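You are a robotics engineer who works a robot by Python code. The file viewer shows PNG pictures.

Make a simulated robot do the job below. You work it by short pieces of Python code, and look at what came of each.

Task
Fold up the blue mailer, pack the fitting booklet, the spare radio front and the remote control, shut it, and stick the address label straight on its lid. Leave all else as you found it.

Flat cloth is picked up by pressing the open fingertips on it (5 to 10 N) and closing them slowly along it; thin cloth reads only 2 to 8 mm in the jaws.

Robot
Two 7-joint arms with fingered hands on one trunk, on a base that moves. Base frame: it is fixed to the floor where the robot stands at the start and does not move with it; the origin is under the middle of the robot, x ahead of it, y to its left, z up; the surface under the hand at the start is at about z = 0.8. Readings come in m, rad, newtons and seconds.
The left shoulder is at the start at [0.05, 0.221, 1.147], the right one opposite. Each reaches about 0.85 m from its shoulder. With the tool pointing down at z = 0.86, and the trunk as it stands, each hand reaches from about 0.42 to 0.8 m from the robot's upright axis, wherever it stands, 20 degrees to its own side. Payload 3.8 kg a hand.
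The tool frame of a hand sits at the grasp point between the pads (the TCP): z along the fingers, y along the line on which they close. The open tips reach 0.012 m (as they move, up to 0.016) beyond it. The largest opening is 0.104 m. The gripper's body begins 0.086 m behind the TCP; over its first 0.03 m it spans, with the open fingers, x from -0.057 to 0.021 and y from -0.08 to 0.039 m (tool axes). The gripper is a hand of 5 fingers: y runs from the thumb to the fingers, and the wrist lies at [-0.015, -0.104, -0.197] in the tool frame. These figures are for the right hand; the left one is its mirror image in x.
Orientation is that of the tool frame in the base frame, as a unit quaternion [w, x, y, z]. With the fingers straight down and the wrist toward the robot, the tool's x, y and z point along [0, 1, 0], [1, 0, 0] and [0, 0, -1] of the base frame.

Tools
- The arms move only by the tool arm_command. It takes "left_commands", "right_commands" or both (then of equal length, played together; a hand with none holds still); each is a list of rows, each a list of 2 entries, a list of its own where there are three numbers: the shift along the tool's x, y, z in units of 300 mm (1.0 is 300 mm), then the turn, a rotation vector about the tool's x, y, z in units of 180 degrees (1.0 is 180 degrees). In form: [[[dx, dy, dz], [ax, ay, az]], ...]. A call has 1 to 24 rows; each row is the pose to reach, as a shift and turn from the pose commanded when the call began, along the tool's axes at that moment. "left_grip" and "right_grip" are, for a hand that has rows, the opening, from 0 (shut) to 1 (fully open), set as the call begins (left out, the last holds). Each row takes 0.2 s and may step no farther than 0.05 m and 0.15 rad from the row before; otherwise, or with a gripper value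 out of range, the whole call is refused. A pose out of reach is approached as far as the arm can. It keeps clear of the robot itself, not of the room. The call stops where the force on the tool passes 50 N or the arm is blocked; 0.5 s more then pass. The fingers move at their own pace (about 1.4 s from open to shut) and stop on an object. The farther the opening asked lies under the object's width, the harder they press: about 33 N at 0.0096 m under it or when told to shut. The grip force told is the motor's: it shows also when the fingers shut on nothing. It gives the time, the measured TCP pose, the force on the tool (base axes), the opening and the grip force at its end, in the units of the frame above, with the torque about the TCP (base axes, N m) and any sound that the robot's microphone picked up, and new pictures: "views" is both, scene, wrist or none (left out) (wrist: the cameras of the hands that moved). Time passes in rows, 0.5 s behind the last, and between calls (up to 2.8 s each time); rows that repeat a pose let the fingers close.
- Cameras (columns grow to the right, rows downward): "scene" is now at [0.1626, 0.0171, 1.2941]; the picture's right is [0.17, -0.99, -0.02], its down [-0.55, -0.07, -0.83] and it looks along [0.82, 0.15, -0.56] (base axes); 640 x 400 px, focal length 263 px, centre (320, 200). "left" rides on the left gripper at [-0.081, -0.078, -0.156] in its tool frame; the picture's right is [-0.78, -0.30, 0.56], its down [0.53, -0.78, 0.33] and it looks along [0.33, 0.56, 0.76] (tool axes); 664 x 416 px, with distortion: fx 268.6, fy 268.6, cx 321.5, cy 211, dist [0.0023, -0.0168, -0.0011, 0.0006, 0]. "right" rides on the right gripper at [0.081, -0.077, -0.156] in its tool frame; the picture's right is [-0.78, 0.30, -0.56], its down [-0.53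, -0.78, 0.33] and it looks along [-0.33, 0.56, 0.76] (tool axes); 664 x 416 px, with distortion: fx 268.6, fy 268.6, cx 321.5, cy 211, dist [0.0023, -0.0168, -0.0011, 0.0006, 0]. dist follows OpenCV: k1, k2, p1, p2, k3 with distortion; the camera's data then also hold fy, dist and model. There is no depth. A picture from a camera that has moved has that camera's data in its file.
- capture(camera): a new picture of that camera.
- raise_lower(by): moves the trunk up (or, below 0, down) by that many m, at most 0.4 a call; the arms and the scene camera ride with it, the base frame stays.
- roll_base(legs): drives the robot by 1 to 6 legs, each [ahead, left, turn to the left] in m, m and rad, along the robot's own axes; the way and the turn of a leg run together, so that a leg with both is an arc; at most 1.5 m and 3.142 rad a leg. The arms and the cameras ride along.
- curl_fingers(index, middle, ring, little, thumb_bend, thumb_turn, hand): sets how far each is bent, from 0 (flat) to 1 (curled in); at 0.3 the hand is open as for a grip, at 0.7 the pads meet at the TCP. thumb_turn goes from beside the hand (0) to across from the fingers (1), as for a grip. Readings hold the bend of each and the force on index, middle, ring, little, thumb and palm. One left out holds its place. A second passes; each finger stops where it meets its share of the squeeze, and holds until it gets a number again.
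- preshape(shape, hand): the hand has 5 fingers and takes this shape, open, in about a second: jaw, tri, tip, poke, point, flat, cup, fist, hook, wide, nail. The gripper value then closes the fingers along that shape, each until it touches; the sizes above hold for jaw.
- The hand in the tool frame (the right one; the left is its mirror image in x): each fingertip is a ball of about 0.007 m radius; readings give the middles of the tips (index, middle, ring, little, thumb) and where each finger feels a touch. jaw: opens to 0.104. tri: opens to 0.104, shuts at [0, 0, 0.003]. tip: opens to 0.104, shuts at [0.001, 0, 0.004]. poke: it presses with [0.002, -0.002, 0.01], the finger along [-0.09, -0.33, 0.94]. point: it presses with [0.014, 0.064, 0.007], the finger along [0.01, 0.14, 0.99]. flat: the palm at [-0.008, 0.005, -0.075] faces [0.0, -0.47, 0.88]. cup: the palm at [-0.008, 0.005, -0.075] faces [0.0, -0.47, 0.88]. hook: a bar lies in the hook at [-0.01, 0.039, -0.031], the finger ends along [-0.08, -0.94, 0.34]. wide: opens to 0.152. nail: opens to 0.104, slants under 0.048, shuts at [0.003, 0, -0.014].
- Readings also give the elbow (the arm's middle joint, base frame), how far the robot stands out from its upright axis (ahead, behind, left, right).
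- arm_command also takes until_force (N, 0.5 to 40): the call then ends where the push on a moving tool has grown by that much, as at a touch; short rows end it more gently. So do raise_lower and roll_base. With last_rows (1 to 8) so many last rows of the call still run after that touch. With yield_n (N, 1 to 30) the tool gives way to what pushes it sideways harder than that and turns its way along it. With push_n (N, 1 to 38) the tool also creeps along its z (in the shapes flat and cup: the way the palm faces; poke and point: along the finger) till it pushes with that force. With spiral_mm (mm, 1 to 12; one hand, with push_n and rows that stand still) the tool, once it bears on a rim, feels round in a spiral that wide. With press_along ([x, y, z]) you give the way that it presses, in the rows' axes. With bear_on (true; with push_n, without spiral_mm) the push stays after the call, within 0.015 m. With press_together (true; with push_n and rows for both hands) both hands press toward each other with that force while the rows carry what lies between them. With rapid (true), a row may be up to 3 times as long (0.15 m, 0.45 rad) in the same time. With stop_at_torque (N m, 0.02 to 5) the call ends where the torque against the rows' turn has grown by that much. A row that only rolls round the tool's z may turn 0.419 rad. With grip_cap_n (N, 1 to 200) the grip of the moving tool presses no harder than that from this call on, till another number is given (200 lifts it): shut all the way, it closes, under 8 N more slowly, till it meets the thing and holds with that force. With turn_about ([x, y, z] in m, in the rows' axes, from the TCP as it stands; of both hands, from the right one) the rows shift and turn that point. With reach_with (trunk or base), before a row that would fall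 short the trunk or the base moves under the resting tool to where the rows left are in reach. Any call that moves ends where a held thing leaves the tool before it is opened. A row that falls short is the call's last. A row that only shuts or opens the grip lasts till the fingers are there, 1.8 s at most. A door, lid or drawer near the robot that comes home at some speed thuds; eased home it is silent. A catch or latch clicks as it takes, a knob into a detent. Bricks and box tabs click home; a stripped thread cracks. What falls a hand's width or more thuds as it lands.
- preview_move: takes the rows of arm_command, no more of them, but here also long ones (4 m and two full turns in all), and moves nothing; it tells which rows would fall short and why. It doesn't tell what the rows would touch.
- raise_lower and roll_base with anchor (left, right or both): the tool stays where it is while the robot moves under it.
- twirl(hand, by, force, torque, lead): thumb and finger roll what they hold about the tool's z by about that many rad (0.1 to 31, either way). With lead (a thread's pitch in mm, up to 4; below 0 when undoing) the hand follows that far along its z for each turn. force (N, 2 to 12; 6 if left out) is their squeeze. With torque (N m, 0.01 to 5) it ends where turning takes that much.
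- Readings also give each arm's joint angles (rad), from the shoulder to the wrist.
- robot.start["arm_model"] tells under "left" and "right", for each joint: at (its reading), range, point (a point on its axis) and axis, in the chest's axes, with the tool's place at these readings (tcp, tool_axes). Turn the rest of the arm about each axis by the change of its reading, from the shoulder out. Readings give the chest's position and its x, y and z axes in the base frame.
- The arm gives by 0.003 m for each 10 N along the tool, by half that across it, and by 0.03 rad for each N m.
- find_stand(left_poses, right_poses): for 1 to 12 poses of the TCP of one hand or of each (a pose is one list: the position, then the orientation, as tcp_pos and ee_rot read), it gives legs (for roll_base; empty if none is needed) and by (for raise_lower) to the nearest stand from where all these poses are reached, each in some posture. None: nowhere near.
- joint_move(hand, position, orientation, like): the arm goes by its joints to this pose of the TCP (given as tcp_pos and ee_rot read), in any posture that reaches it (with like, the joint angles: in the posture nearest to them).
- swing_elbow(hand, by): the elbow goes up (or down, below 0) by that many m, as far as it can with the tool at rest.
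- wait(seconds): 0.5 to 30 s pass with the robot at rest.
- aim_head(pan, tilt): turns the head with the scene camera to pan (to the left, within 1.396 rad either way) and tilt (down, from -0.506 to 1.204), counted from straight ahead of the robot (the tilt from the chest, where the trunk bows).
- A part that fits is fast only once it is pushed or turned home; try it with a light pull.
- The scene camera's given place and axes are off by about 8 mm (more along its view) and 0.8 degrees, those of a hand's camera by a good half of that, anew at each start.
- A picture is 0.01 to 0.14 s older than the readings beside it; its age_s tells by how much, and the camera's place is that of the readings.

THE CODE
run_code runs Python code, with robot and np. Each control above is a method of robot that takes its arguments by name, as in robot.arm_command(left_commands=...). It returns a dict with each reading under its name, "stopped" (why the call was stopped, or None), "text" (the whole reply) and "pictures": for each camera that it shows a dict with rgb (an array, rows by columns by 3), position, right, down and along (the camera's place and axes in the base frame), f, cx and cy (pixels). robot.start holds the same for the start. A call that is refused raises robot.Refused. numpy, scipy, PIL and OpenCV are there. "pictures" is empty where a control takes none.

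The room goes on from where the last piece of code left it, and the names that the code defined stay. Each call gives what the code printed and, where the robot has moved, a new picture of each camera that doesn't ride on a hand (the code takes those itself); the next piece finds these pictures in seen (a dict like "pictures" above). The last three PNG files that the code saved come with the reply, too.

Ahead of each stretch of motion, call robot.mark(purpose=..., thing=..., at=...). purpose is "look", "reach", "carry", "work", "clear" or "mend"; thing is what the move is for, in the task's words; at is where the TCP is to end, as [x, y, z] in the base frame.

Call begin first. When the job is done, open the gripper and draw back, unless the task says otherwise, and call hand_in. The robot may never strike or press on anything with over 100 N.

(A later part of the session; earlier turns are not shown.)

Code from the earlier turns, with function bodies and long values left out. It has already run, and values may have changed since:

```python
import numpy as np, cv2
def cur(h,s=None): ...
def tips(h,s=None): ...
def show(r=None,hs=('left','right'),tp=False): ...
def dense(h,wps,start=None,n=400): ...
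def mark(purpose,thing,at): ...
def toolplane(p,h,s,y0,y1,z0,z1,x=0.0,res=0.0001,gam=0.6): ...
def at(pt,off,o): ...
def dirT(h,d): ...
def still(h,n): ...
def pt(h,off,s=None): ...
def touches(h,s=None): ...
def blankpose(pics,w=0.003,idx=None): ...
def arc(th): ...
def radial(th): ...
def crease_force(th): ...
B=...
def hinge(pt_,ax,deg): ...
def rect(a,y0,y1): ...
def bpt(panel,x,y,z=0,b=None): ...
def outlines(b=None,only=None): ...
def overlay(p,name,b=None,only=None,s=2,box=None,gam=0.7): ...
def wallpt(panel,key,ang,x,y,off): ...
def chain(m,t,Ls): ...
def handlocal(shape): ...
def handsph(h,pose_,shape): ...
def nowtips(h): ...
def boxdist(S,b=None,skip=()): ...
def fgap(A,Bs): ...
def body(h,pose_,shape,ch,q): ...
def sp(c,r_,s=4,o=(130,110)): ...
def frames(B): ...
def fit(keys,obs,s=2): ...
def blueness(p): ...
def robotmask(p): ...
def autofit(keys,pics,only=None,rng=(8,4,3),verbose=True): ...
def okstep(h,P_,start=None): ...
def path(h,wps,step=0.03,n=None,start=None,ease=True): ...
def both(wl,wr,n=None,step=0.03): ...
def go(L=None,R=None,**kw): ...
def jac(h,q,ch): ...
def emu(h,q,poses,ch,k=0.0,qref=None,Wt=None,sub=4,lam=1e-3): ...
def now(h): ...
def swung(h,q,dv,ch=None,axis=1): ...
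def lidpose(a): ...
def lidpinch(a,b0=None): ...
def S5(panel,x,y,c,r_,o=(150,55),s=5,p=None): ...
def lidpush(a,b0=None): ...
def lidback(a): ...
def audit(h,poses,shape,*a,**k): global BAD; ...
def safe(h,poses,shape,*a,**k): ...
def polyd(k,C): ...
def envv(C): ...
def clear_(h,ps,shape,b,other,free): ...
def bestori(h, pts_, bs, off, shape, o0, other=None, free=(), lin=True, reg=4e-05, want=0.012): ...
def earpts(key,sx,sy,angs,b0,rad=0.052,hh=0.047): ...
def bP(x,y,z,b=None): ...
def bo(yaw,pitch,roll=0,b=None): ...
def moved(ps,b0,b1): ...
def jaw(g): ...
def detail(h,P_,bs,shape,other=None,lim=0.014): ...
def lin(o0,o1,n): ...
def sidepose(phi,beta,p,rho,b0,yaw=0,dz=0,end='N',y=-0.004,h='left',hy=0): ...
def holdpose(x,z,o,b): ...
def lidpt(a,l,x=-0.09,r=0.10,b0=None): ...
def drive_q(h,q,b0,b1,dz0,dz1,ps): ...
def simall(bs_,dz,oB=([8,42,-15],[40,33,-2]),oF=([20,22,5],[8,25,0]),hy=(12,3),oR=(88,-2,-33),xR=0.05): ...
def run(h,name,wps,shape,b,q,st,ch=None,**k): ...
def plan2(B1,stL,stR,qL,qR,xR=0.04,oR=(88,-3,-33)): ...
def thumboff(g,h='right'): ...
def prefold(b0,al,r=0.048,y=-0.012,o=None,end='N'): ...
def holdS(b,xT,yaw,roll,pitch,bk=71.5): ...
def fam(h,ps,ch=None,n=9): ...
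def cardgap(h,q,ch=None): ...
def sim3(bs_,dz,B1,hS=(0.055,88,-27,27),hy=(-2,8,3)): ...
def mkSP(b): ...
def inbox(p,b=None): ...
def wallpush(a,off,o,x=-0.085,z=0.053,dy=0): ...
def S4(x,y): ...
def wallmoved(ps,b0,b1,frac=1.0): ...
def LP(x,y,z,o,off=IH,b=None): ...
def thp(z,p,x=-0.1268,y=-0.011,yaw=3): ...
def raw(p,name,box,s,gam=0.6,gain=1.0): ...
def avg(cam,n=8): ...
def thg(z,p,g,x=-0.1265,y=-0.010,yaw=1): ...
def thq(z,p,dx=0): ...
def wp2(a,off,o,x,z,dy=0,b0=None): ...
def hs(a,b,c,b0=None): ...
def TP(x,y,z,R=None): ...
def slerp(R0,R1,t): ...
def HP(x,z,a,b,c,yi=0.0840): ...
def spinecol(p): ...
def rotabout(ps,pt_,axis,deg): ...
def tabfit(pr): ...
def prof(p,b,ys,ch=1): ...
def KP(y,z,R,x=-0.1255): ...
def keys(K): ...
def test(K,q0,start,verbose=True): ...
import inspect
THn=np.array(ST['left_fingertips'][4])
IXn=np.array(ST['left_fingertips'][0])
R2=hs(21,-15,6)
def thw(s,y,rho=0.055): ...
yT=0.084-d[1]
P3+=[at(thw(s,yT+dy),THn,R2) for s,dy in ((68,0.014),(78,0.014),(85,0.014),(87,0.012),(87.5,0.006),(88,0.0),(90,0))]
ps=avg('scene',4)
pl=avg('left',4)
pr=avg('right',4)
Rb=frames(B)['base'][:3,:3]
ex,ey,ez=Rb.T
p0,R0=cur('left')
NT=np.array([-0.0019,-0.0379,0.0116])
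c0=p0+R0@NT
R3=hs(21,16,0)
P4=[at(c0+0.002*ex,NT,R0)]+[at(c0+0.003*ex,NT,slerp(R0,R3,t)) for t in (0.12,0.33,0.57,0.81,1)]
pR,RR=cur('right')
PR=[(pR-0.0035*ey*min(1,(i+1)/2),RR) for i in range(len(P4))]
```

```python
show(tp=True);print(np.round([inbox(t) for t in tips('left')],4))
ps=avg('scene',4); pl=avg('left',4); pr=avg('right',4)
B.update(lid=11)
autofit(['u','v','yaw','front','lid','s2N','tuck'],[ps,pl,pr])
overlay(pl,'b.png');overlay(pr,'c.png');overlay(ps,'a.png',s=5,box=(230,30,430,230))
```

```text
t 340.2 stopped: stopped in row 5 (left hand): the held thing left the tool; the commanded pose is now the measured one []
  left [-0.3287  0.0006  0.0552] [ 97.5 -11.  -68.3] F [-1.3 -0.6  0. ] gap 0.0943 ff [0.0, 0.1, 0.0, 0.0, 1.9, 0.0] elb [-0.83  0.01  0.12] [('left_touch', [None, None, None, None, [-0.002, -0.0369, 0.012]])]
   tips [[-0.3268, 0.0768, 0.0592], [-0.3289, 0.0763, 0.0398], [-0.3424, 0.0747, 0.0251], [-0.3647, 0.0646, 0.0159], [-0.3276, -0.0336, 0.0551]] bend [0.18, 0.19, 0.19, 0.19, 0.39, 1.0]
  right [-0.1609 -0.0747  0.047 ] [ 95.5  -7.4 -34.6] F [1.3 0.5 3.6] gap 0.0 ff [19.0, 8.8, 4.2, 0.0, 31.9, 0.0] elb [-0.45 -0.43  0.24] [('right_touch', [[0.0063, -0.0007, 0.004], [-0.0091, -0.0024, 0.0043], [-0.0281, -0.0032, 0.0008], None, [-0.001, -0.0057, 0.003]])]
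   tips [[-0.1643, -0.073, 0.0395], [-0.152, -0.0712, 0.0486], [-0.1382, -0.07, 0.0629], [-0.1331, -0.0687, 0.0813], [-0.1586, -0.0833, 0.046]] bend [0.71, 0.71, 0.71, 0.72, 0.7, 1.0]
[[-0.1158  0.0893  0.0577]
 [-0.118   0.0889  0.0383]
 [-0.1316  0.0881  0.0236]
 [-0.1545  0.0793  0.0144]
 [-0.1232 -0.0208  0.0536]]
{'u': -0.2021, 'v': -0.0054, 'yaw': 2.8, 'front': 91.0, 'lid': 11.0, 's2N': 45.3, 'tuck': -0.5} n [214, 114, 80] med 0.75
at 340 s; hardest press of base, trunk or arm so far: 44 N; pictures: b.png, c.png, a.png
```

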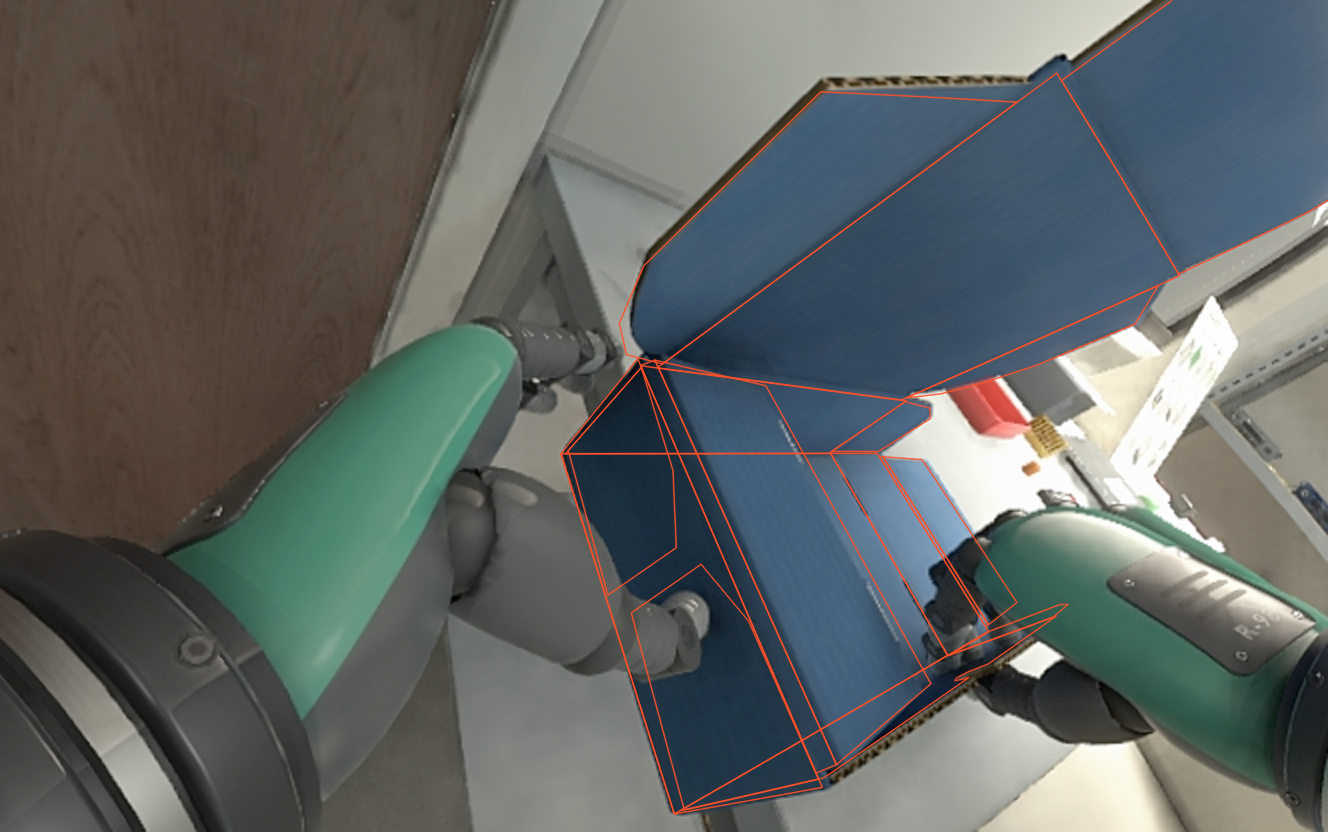

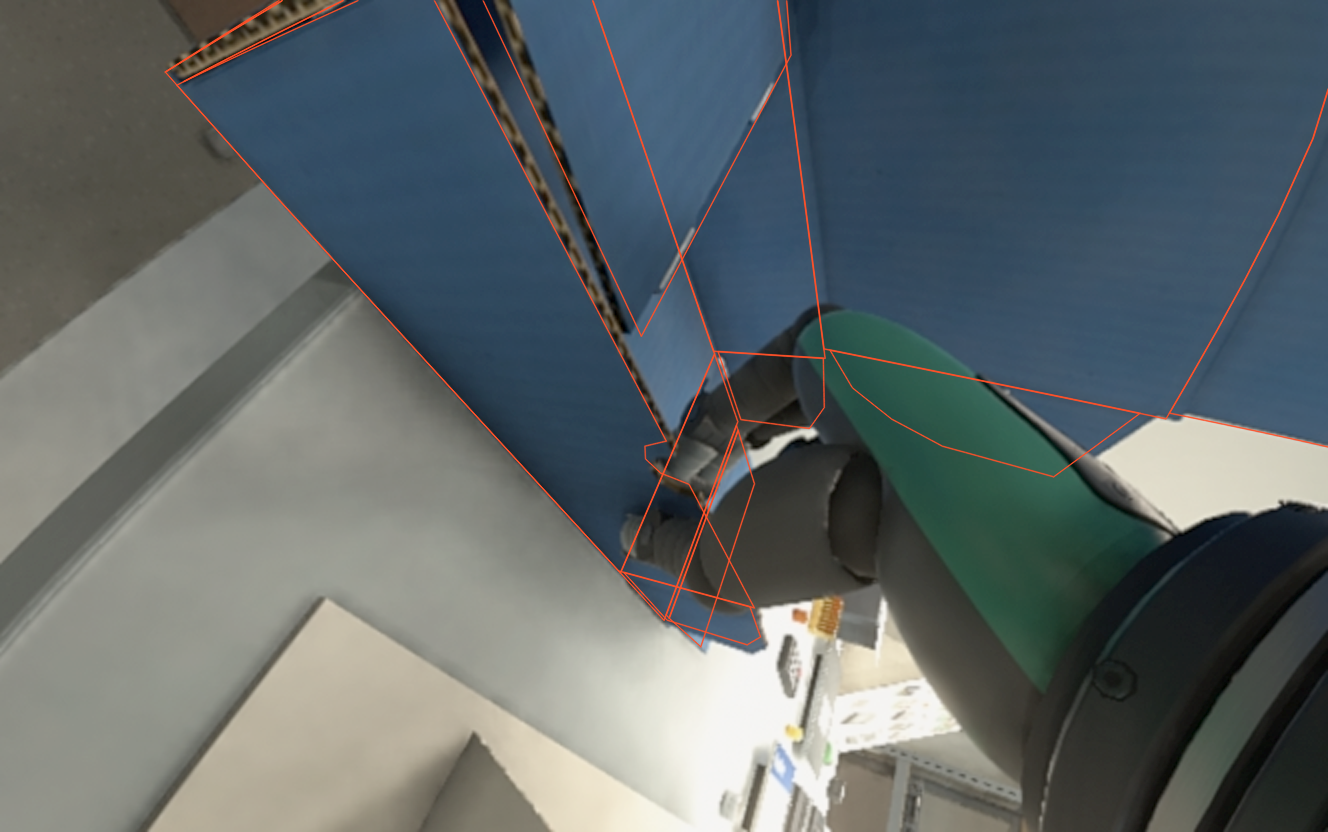

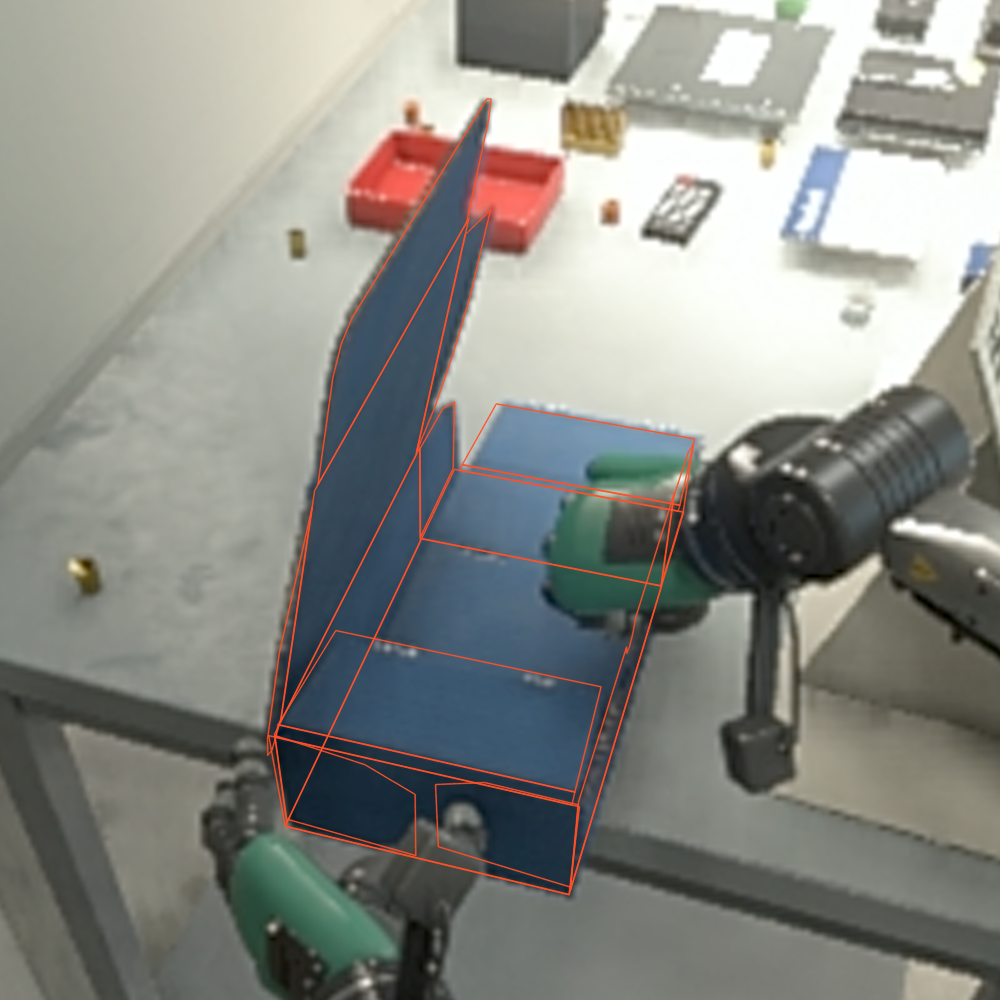

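```python
B.update(back=89.5,lid=12.5,s1N=48.5,s2N=48.5)
Rb=frames(B)['base'][:3,:3];ex,ey,ez=Rb.T
p0,R0=cur('left');c0=p0+R0@NT;print(inbox(c0))
for R3 in (hs(21,16,0),hs(23,16,-8),hs(24,15,-12)):
    P4=[at(c0+0.002*ex,NT,R0)]+[at(c0+0.004*ex,NT,slerp(R0,R3,t)) for t in (0.22,0.5,0.78,1)]
    S,q=audit('left',P4,nowtips('left'),bs=B,lim=0.01)
    p=P4[-1];print([inbox(p[0]+p[1]@np.array(t)).round(3) for t in (IXn,(-0.006,0.059,0.003),(-0.006,0.035,0.005),(-0.006,0.007,0.004),(0.011,0.007,0.004))])
```

```text
[-0.11840467 -0.02677007  0.05391766]
left err 0.000 {'back': (0.005, 'f0tip', 0), 'eFN': (0.003, 'thumbtip', 1), 'eBN': (0.005, 'f0tip', 0), 'sN': (-0.005, 'thumbtip', 1), 's1N': (0.008, 'thumbtip', 1)} min|j6| 1.01 limit j7 0.19 q [ 0.08 -0.21 -0.69  1.48 -1.43 -1.38  2.81]
[array([-0.157,  0.076,  0.066]), array([-0.147,  0.065,  0.061]), array([-0.139,  0.042,  0.06 ]), array([-0.132,  0.015,  0.06 ]), array([-0.138,  0.013,  0.045])]
left err 0.000 {'back': (0.005, 'f0tip', 0), 'eFN': (0.003, 'thumbtip', 1), 'eBN': (0.005, 'f0tip', 0), 'sN': (-0.005, 'thumbtip', 1), 's1N': (0.007, 'thumbtip', 3)} min|j6| 1.01 limit j2 0.22 q [ 0.09 -0.18 -0.72  1.49 -1.45 -1.38  2.69]
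[array([-0.151,  0.076,  0.08 ]), array([-0.142,  0.065,  0.073]), array([-0.135,  0.042,  0.07 ]), array([-0.129,  0.015,  0.066]), array([-0.136,  0.015,  0.051])]
left err 0.000 {'back': (0.005, 'f0tip', 0), 'eFN': (0.003, 'thumbtip', 1), 'eBN': (0.005, 'f0tip', 0), 'sN': (-0.005, 'thumbtip', 1), 's1N': (0.007, 'thumbtip', 2), 'wN': (0.006, 'f0tip', 4)} min|j6| 1.01 limit j2 0.25 q [ 0.09 -0.15 -0.73  1.51 -1.44 -1.36  2.63]
[array([-0.145,  0.076,  0.087]), array([-0.137,  0.064,  0.079]), array([-0.131,  0.042,  0.074]), array([-0.127,  0.014,  0.069]), array([-0.134,  0.016,  0.054])]
at 340 s; hardest press of base, trunk or arm so far: 44 N; pictures: none, as the robot has not moved
```

```python
R3=hs(23,14,-8)
P4=[at(c0+0.002*ex,NT,R0)]+[at(c0+0.004*ex,NT,slerp(R0,R3,t)) for t in (0.22,0.5,0.78,1)]
pR,RR=cur('right')
PR=[(pR-0.0015*ey-0.006*ez,RR)]*len(P4)
mark('work','blue mailer',P4[-1][0])
go(L=P4,R=PR);show(tp=True);print(np.round([inbox(t) for t in tips('left')],4))
ps=avg('scene',4); pl=avg('left',4); pr=avg('right',4)
autofit(['u','v','yaw','front','lid'],[ps,pl,pr])
overlay(pl,'b.png');overlay(pr,'c.png')
```

```text
t 341.8 stopped: None []
  left [-0.3373 -0.0056  0.0627] [ 87.3  18.  -65.6] F [-3.6 -0.5 -0.3] gap 0.0934 ff [0.0, 0.0, 0.0, 0.0, 3.6, 0.1] elb [-0.78  0.    0.13] [('left_touch', [None, None, None, None, [-0.0008, -0.0362, 0.0122]])]
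   tips [[-0.3562, 0.0659, 0.0817], [-0.3596, 0.0684, 0.0626], [-0.3733, 0.0657, 0.0482], [-0.3926, 0.0514, 0.0378], [-0.3276, -0.0369, 0.0551]] bend [0.18, 0.19, 0.19, 0.19, 0.39, 1.0]
  right [-0.1604 -0.0772  0.0459] [ 95.2  -7.1 -34.9] F [ 2.5  0.5 11.1] gap 0.0 ff [20.2, 9.7, 3.4, 0.0, 32.2, 0.0] elb [-0.46 -0.43  0.24] [('right_touch', [[0.0044, -0.0009, 0.0043], [-0.008, -0.0024, 0.004], [-0.0284, -0.003, 0.0013], None, [-0.0015, -0.0054, 0.0025]])]
   tips [[-0.1618, -0.0747, 0.0391], [-0.1516, -0.0738, 0.0476], [-0.1378, -0.0726, 0.0619], [-0.1328, -0.0715, 0.0804], [-0.1581, -0.0858, 0.0449]] bend [0.71, 0.71, 0.71, 0.72, 0.7, 1.0]
[[-0.1505  0.0787  0.0802]
 [-0.1538  0.0813  0.0611]
 [-0.1676  0.0793  0.0467]
 [-0.1876  0.066   0.0363]
 [-0.1269 -0.0253  0.0536]]
{'u': -0.2014, 'v': -0.0059, 'yaw': 2.2, 'front': 90.3, 'lid': 12.8} n [185, 111, 85] med 0.56
at 342 s; hardest press of base, trunk or arm so far: 44 N; pictures: scene, b.png, c.png
```

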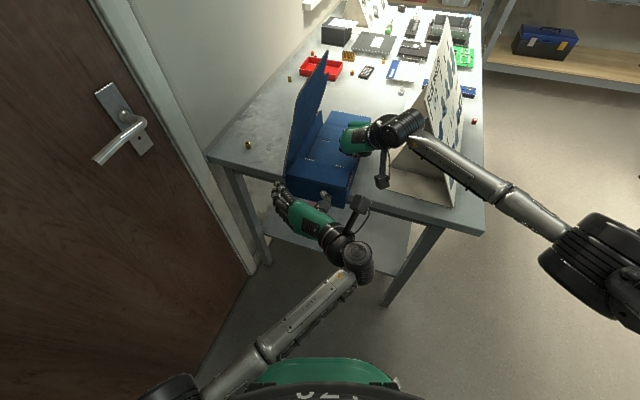

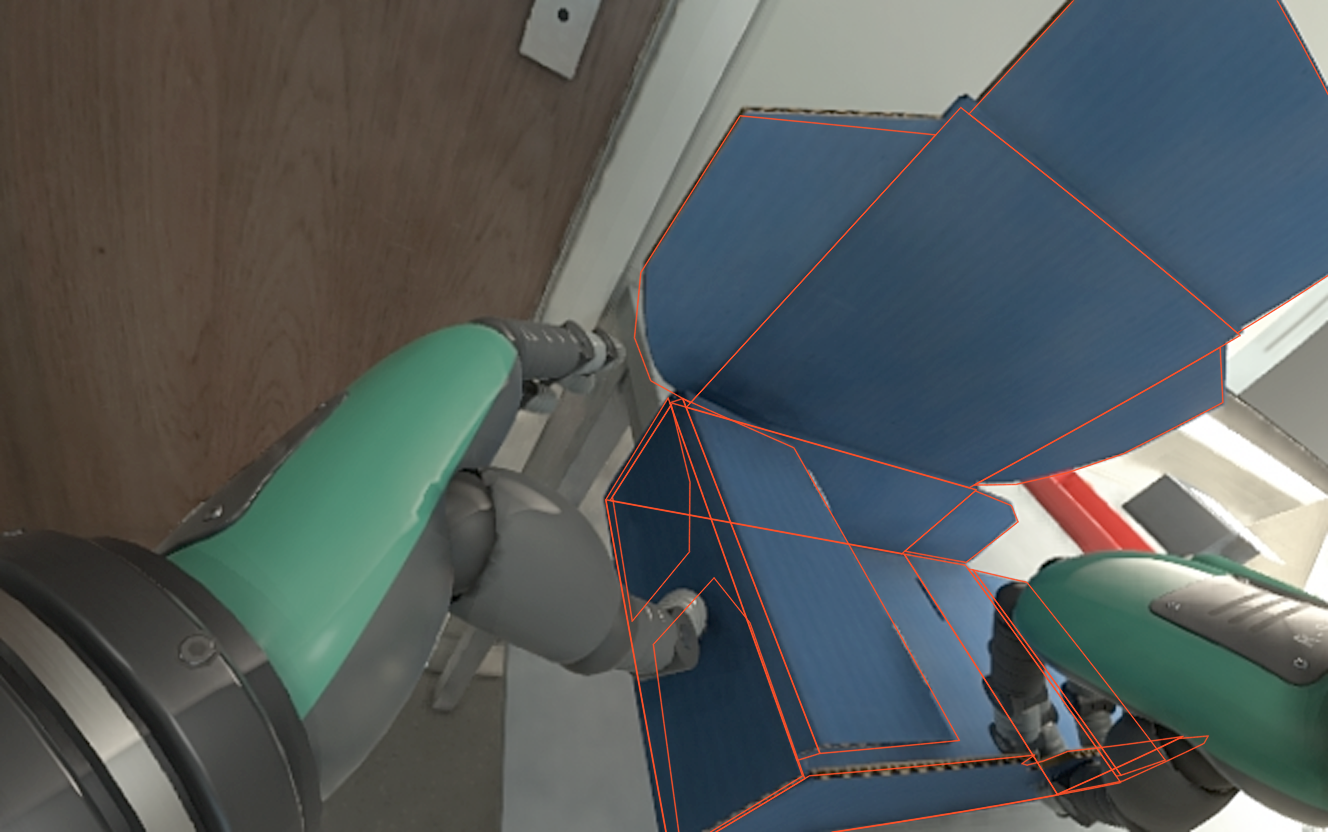

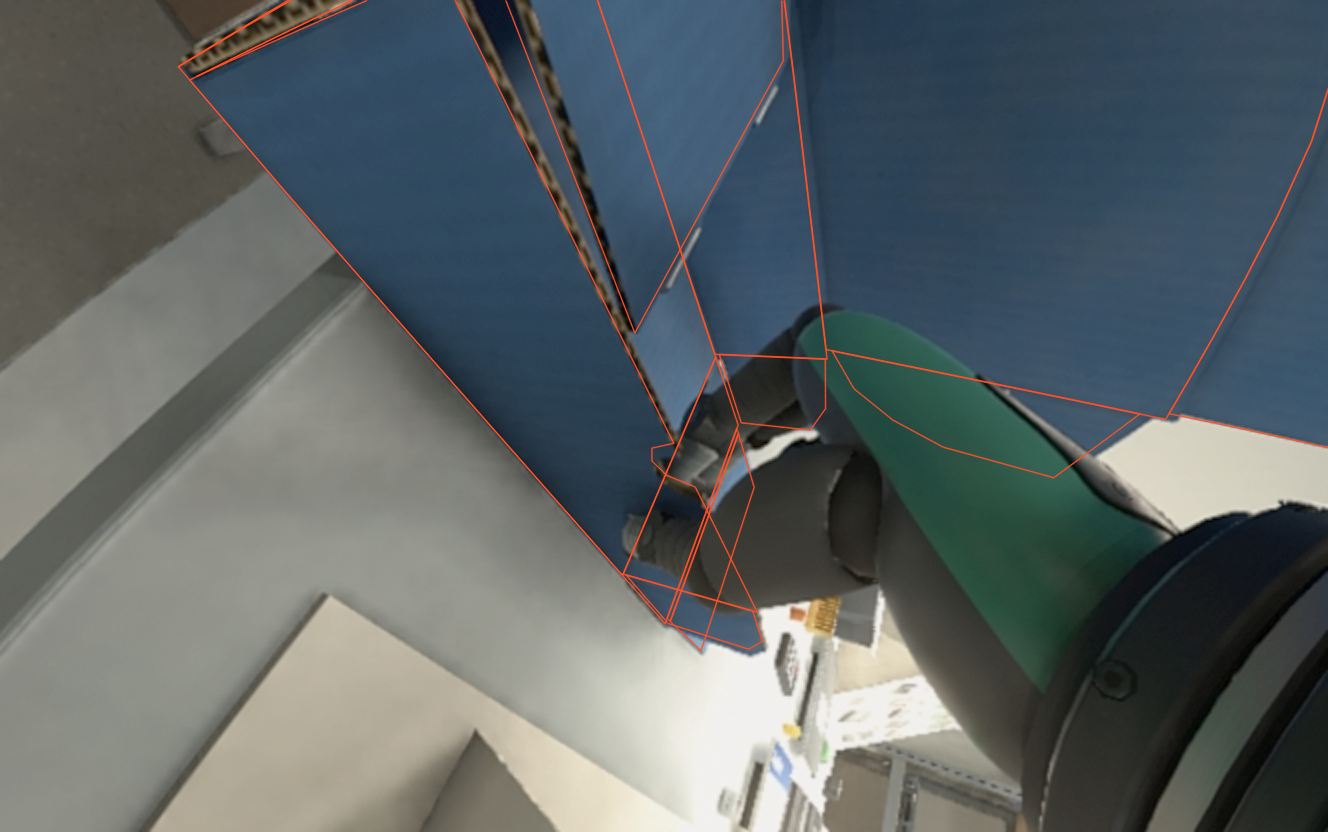

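```python
ST=robot.curl_fingers(index=0.68,middle=0.68,ring=0.68,little=0.68,hand='left')
show(tp=True);print(ST['left_fingertips']);print(np.round([inbox(t) for t in tips('left')],4))
ps=avg('scene',4); pl=avg('left',4); pr=avg('right',4)
autofit(['u','v','yaw','front','lid'],[ps,pl,pr])
overlay(pl,'b.png')
```

```text
t 343.1 stopped: None []
  left [-0.3371 -0.0051  0.0628] [ 87.1  18.2 -65.8] F [-3.5 -0.8 -1.2] gap 0.0348 ff [0.0, 0.0, 0.0, 0.0, 3.7, 0.0] elb [-0.78  0.    0.13] [('left_mean force', [-3.27, 2.15, -0.08]), ('left_touch', [None, None, None, None, [-0.0012, -0.0368, 0.0118]])]
   tips [[-0.333, 0.0121, 0.0693], [-0.3416, 0.0187, 0.0525], [-0.351, 0.0134, 0.0381], [-0.3706, 0.0169, 0.0256], [-0.3278, -0.0355, 0.0556]] bend [0.61, 0.57, 0.61, 0.54, 0.5, 1.0]
  right [-0.1604 -0.0772  0.0459] [ 95.1  -7.  -34.9] F [ 1.3  0.5 11.3] gap 0.0 ff [20.0, 9.5, 3.5, 0.0, 32.5, 0.0] elb [-0.46 -0.43  0.24] [('right_mean force', [2.22, -0.69, 10.85]), ('right_touch', [[0.005, -0.0017, 0.0044], [-0.0085, -0.0022, 0.0043], [-0.0278, -0.0027, 0.0008], None, [-0.0021, -0.0052, 0.002]])]
   tips [[-0.1618, -0.0747, 0.0391], [-0.1515, -0.0738, 0.0476], [-0.1378, -0.0727, 0.0619], [-0.1327, -0.0715, 0.0804], [-0.1581, -0.0858, 0.0449]] bend [0.71, 0.71, 0.71, 0.72, 0.7, 1.0]
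[[-0.0072, 0.0164, 0.0057], [0.0117, 0.0227, 0.0064], [0.0286, 0.018, 0.0023], [0.0481, 0.0244, -0.0091], [0.0022, -0.0324, 0.0028]]
[[-0.1308  0.0231  0.0678]
 [-0.1391  0.0301  0.051 ]
 [-0.1487  0.0251  0.0366]
 [-0.1681  0.0294  0.0241]
 [-0.1275 -0.0247  0.0541]]
{'u': -0.2013, 'v': -0.006, 'yaw': 2.2, 'front': 90.2, 'lid': 12.8} n [185, 99, 88] med 0.72
at 343 s; hardest press of base, trunk or arm so far: 44 N; pictures: scene, b.png
```

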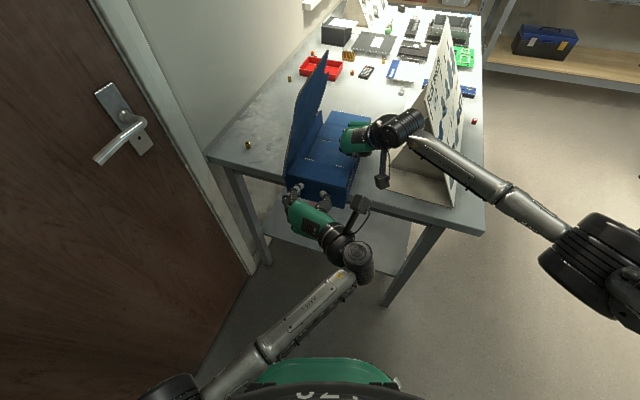

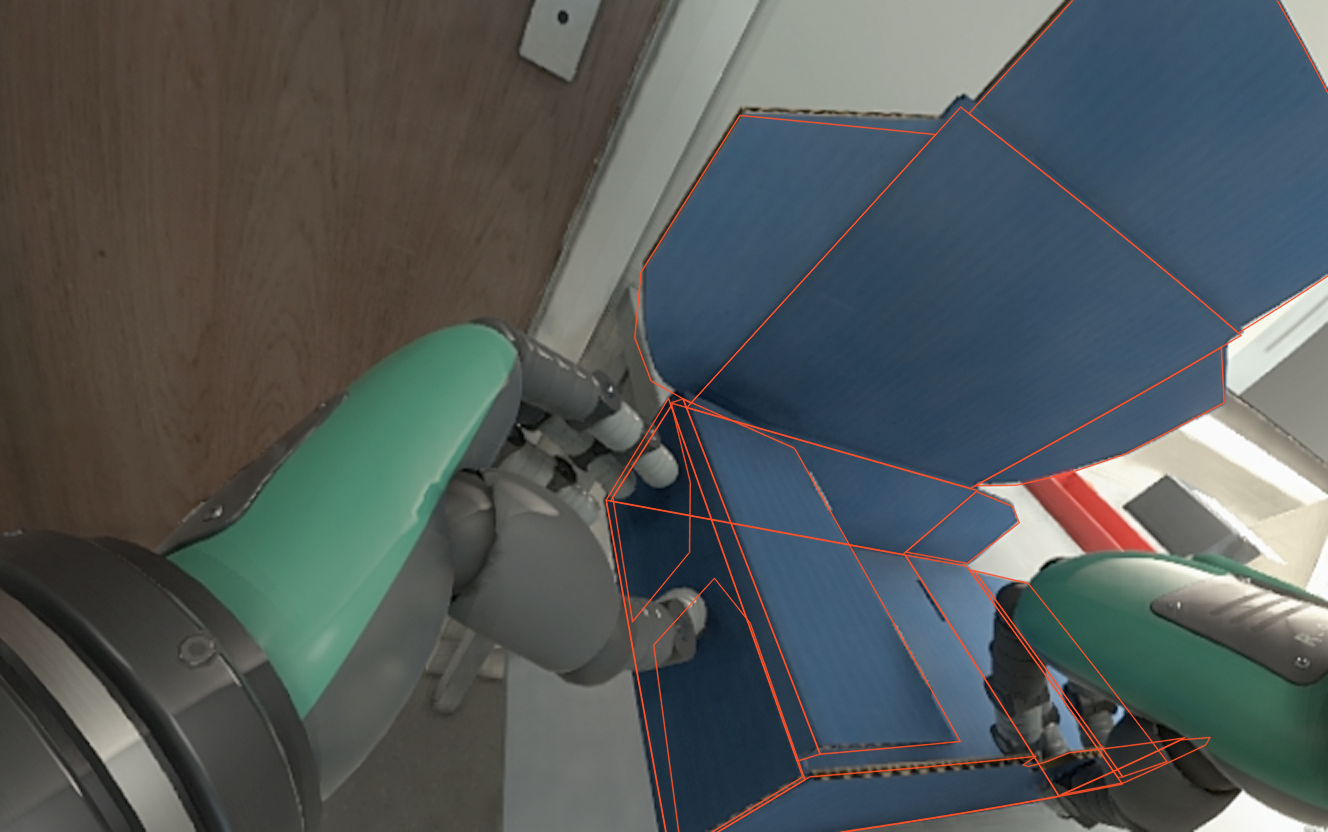

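```python
r=robot.capture(camera='left');print([k for k in r.keys()][:40]);print(r.get('left_fingertips'),r.get('left_bend'),r.get('t'))
print(r['text'][:600])
```

```text
['stopped', 'text', 'taken', 'pictures']
None None None
taken
at 343 s; hardest press of base, trunk or arm so far: 44 N; pictures: none, as the robot has not moved
```

```python
Rb=frames(B)['base'][:3,:3];ex,ey,ez=Rb.T
THn=np.array([0.0015,-0.033,0.003]);NT=np.array([-0.001,-0.0368,0.0118])
def supp(R): 
    n=R.T@ex;return max(THn@n+0.0072,NT@n)-THn@n
p0,R0=cur('left');t0=inbox(p0+R0@THn);xw=t0[0]+supp(R0);print(t0,xw)
def TP(y,z,R,dx=0): return at(bP(xw-supp(R)+dx,y,z),THn,R)
JA=nowtips('left');JB=JA.copy();JB[:4,1]=[0.009,0.010,0.011,0.012];JB[:4,2]=[0.004,0.005,0.001,-0.012]
Kr=[(-0.026,0.055,hs(22,20,-42)),(-0.028,0.057,hs(30,12,-75)),(-0.028,0.058,hs(42,3,-86)),(-0.028,0.058,hs(55,0,-88))]
P5=path('left',[TP(*k) for k in Kr])
RH=now('right')
for J in (JA,JB): S,q=audit('left',P5,J,bs=B,lim=0.012,other=RH,skip=('thumbtip',))
print(len(P5))
for p in P5: print(inbox(p[0]+p[1]@THn).round(4),[inbox(p[0]+p[1]@(t*[-1,1,1])).round(3) for t in JA[:3]])
Kf=[(-0.028,0.058,hs(68,0,-88)),(-0.028,0.052,hs(78,0,-88)),(-0.028,0.04,hs(85,0,-88)),(-0.028,0.028,hs(90,0,-88))]
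P6=path('left',[TP(*k) for k in Kf],start=P5[-1],step=0.012)
S,q=audit('left',P6,JB,bs=B,lim=0.015,other=RH,skip=('thumbtip','s2N'),q0=q)
```

```text
[-0.12698762 -0.02532385  0.0545376 ] -0.11736724798442294
left err 0.000 {'eBN': (0.008, 'f0tip', 0), 'sN': (0.003, 'f0tip', 0), 's1N': (0.003, 'f0tip', 0), 's2N': (0.004, 'f0tip', 19), 'other': (0.043, 'f0', 'palm', 19)} min|j6| 0.85 limit j7 0.32 q [ 0.54  0.5  -1.07  1.87 -0.43 -0.88  1.2 ]
left err 0.000 {'eBN': (0.01, 'f0tip', 0), 'sN': (0.002, 'f1tip', 7), 's1N': (0.002, 'f1tip', 7), 's2N': (-0.0, 'f1tip', 19), 'other': (0.048, 'f0', 'palm', 19)} min|j6| 0.85 limit j7 0.32 q [ 0.54  0.5  -1.07  1.87 -0.43 -0.88  1.2 ]
20
[-0.1271 -0.0256  0.0548] [array([-0.13 ,  0.022,  0.071]), array([-0.139,  0.03 ,  0.054]), array([-0.149,  0.026,  0.04 ])]
[-0.1272 -0.0259  0.0551] [array([-0.129,  0.02 ,  0.075]), array([-0.137,  0.03 ,  0.06 ]), array([-0.148,  0.027,  0.046])]
[-0.1272 -0.0262  0.0554] [array([-0.127,  0.018,  0.08 ]), array([-0.136,  0.029,  0.066]), array([-0.147,  0.028,  0.051])]
[-0.127  -0.0263  0.0555] [array([-0.125,  0.015,  0.083]), array([-0.134,  0.028,  0.071]), array([-0.145,  0.029,  0.057])]
[-0.1268 -0.0262  0.0554] [array([-0.123,  0.013,  0.087]), array([-0.132,  0.027,  0.076]), array([-0.144,  0.029,  0.062])]
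[-0.1264 -0.0261  0.0551] [array([-0.121,  0.01 ,  0.09 ]), array([-0.13 ,  0.025,  0.08 ]), array([-0.142,  0.028,  0.067])]
[-0.1267 -0.0263  0.0551] [array([-0.119,  0.007,  0.092]), array([-0.127,  0.023,  0.084]), array([-0.139,  0.028,  0.071])]
[-0.1269 -0.0268  0.0554] [array([-0.116,  0.003,  0.094]), array([-0.123,  0.02 ,  0.087]), array([-0.135,  0.027,  0.076])]
[-0.1267 -0.0273  0.0558] [array([-0.112, -0.001,  0.096]), array([-0.119,  0.017,  0.091]), array([-0.131,  0.025,  0.08 ])]
[-0.1263 -0.0278  0.0563] [array([-0.109, -0.005,  0.097]), array([-0.115,  0.014,  0.093]), array([-0.127,  0.023,  0.084])]
[-0.1258 -0.0282  0.0567] [array([-0.105, -0.009,  0.099]), array([-0.111,  0.01 ,  0.096]), array([-0.123,  0.021,  0.088])]
[-0.1252 -0.0283  0.057 ] [array([-0.102, -0.013,  0.099]), array([-0.106,  0.006,  0.098]), array([-0.118,  0.018,  0.091])]
[-0.1247 -0.0281  0.057 ] [array([-0.099, -0.017,  0.099]), array([-0.102,  0.002,  0.099]), array([-0.113,  0.015,  0.094])]
[-0.1247 -0.0283  0.0573] [array([-0.096, -0.021,  0.098]), array([-0.098, -0.001,  0.099]), array([-0.109,  0.013,  0.095])]
[-0.1249 -0.0287  0.0575] [array([-0.094, -0.025,  0.097]), array([-0.094, -0.005,  0.099]), array([-0.104,  0.01 ,  0.095])]
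[-0.1249 -0.0287  0.0577] [array([-0.091, -0.028,  0.095]), array([-0.09 , -0.008,  0.098]), array([-0.099,  0.007,  0.095])]
[-0.1246 -0.0281  0.058 ] [array([-0.089, -0.031,  0.093]), array([-0.086, -0.012,  0.097]), array([-0.094,  0.004,  0.095])]
[-0.1248 -0.0282  0.0584] [array([-0.086, -0.033,  0.091]), array([-0.083, -0.014,  0.094]), array([-0.09 ,  0.003,  0.093])]
[-0.1247 -0.0282  0.0582] [array([-0.084, -0.034,  0.087]), array([-0.079, -0.015,  0.09 ]), array([-0.086,  0.002,  0.09 ])]
[-0.1246 -0.028   0.058 ] [array([-0.082, -0.035,  0.084]), array([-0.077, -0.016,  0.087]), array([-0.084,  0.001,  0.087])]
left err 0.000 {'eFN': (0.014, 'thumb', 15), 'sN': (0.007, 'thumb', 15), 's1N': (0.007, 'thenar', 16), 'wN': (0.014, 'palm', 0), 'other': (0.014, 'mcp', 'palm', 16)} min|j6| 0.89 limit j4 0.64 q [ 0.82  0.32 -1.07  1.56  0.35 -1.21  0.78]
at 343 s; hardest press of base, trunk or arm so far: 44 N; pictures: none, as the robot has not moved
```

```python
Kr=[(-0.026,0.056,hs(20,21,-45)),(-0.028,0.058,hs(26,13,-75)),(-0.028,0.059,hs(41,3,-86)),(-0.028,0.059,hs(55,0,-88))]
P5=path('left',[TP(*k,dx=0.001) for k in Kr])
for J in (JA,JB): S,q=audit('left',P5,J,bs=B,lim=0.012,other=RH,skip=('thumbtip',))
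assert not BAD
mark('work','blue mailer',P5[-1][0])
go(L=P5,push_n=5,press_along=[float(a) for a in cur('left')[1].T@ex])
print(ST['text'][:300]);show(tp=True);print(ST['left_fingertips']);print(np.round([inbox(t) for t in tips('left')],4))
ps=avg('scene',4); pl=avg('left',4); pr=avg('right',4)
autofit(['u','v','yaw','front','lid'],[ps,pl,pr])
overlay(pl,'b.png');overlay(pr,'c.png')
```

```text
left err 0.000 {'eBN': (0.008, 'f0tip', 0), 'sN': (0.003, 'f0tip', 0), 's1N': (0.003, 'f0tip', 0), 's2N': (0.005, 'f0tip', 19), 'other': (0.042, 'f0', 'palm', 19)} min|j6| 0.84 limit j7 0.31 q [ 0.55  0.5  -1.07  1.87 -0.43 -0.88  1.2 ]
left err 0.000 {'eBN': (0.01, 'f0tip', 0), 'sN': (0.003, 'f0tip', 1), 's1N': (0.003, 'f0tip', 1), 's2N': (0.001, 'f1tip', 19), 'other': (0.047, 'f0', 'palm', 19)} min|j6| 0.84 limit j7 0.31 q [ 0.55  0.5  -1.07  1.87 -0.43 -0.88  1.2 ]
t: 347.9
left_tcp_pos: [0.4168, 0.1215, 0.8829]
left_ee_rot: [0.26, 0.811, 0.503, 0.148]
left_ft_force: [-1.0, 0.9, 0.7]
left_torque: [0.04, 0.03, -0.01]
left_finger_gap: 0.0296
left_gripper_force: 0.6
left_shape: fingers
left_bend: [0.69, 0.68, 0.68, 0.53, 0.55, 1.0]
left_finger forces: [0.1, 0.7, 
t 347.9 stopped: None []
  left [-0.3014 -0.0371  0.0829] [ 4.2 34.8 -1.2] F [-1.3  0.3  0.7] gap 0.0296 ff [0.1, 0.7, 0.0, 0.0, 0.6, 0.0] elb [-0.76  0.17  0.17] [('left_touch', [None, [0.0152, 0.0068, 0.0114], None, None, [0.0007, -0.0291, 0.0066]])]
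   tips [[-0.2904, -0.0424, 0.0854], [-0.2915, -0.0248, 0.0852], [-0.294, -0.0096, 0.0891], [-0.2883, 0.0128, 0.1041], [-0.3281, -0.0393, 0.0608]] bend [0.69, 0.68, 0.68, 0.53, 0.55, 1.0]
  right [-0.1608 -0.0772  0.0454] [ 95.2  -7.1 -34.9] F [ 1.9 -0.2 10.8] gap 0.0 ff [22.1, 5.4, 5.2, 0.0, 31.9, 0.0] elb [-0.46 -0.43  0.24] [('right_touch', [[0.0058, -0.0011, 0.0039], [-0.0113, -0.0015, 0.0039], [-0.0294, -0.0027, 0.0023], None, [-0.0018, -0.0045, 0.0018]])]
   tips [[-0.1634, -0.0747, 0.0397], [-0.1506, -0.0741, 0.0487], [-0.1363, -0.0737, 0.0615], [-0.1331, -0.0714, 0.0799], [-0.157, -0.0864, 0.0457]] bend [0.71, 0.71, 0.71, 0.72, 0.7, 1.0]
[[-0.0061, 0.0101, 0.0041], [0.0115, 0.0103, 0.0041], [0.0268, 0.0116, -0.0002], [0.0484, 0.0265, -0.0087], [0.0003, -0.0346, 0.0029]]
[[-9.040e-02 -3.300e-02  8.390e-02]
 [-9.090e-02 -1.540e-02  8.370e-02]
 [-9.280e-02 -1.000e-04  8.760e-02]
 [-8.620e-02  2.210e-02  1.026e-01]
 [-1.280e-01 -2.850e-02  5.930e-02]]
{'u': -0.2024, 'v': -0.0067, 'yaw': 2.8, 'front': 91.6, 'lid': 11.4} n [143, 79, 61] med 0.83
at 348 s; hardest press of base, trunk or arm so far: 44 N; pictures: scene, b.png, c.png
```

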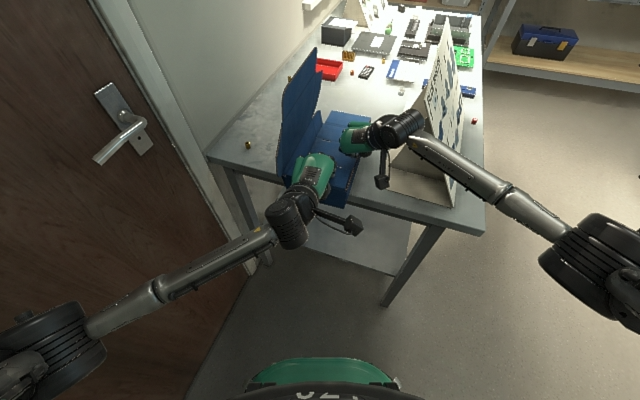

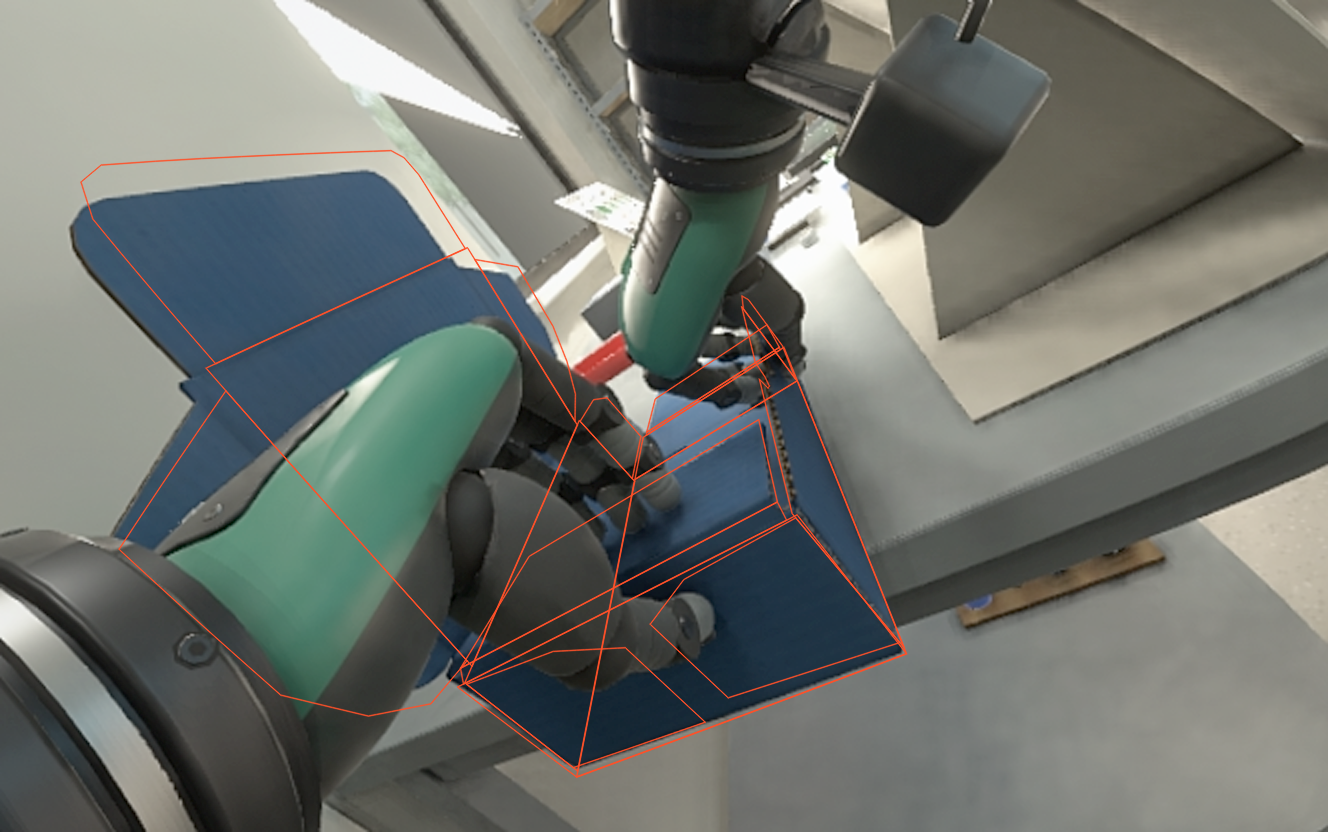

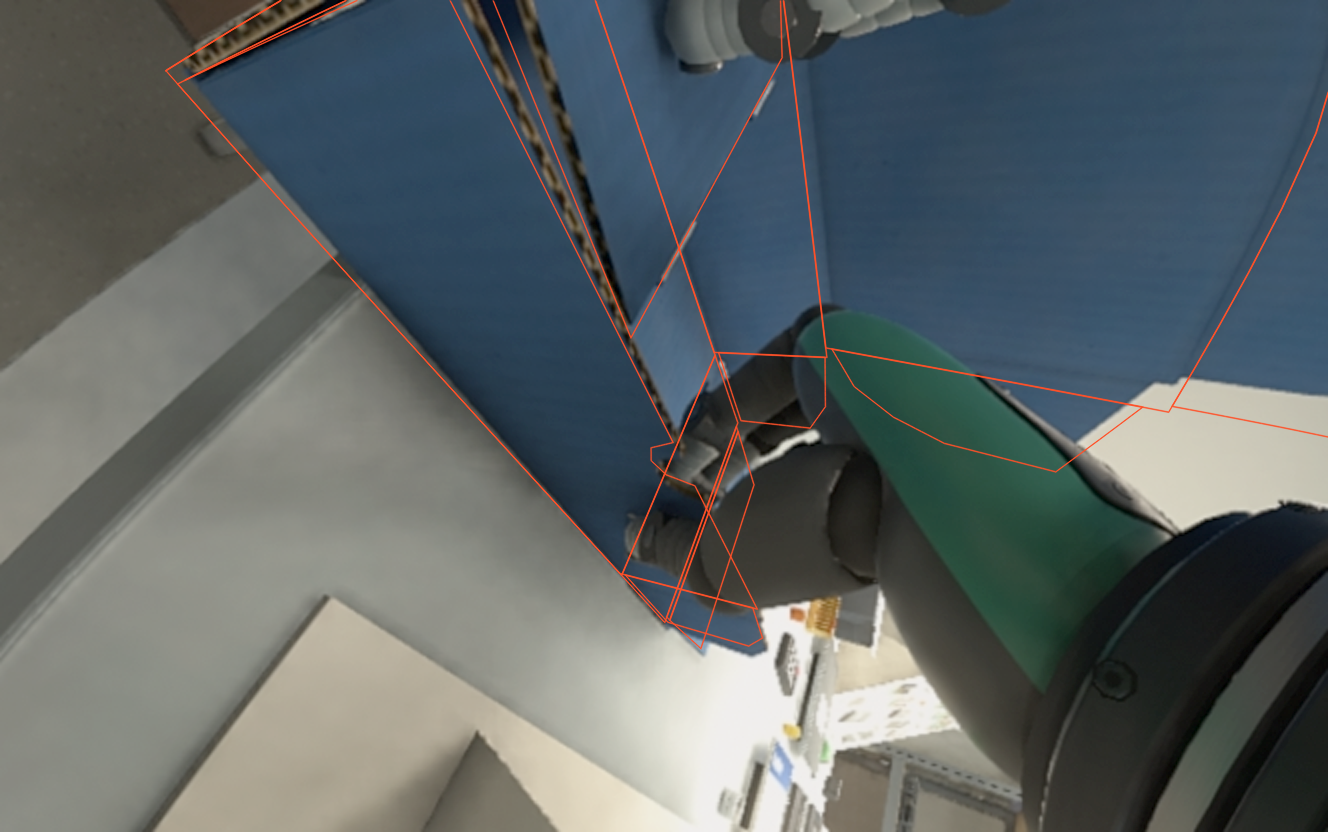

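```python
B.update(back=82,lid=12,sN=88)
autofit(['u','v','yaw','front','lid'],[ps,pl,pr])
autofit(['u','v','yaw','front','lid'],[ps,pl,pr])
overlay(pl,'b.png');overlay(pr,'c.png')
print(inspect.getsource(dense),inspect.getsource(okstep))
```

```text
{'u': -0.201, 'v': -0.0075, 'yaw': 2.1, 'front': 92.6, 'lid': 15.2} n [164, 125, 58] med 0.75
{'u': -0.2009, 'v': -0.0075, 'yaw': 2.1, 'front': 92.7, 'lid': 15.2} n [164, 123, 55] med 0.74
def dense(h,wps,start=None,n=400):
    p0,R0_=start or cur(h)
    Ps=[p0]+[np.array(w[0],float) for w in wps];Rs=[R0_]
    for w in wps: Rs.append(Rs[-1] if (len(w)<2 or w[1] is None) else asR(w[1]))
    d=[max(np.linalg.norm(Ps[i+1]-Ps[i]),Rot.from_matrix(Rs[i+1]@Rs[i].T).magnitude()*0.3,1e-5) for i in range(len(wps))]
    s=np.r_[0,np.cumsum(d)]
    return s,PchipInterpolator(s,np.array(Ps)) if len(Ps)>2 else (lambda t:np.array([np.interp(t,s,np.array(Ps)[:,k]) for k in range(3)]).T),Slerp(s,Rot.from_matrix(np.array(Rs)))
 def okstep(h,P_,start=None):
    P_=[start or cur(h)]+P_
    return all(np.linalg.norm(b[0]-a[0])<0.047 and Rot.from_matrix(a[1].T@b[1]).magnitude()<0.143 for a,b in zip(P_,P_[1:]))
at 348 s; hardest press of base, trunk or arm so far: 44 N; pictures: b.png, c.png
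```

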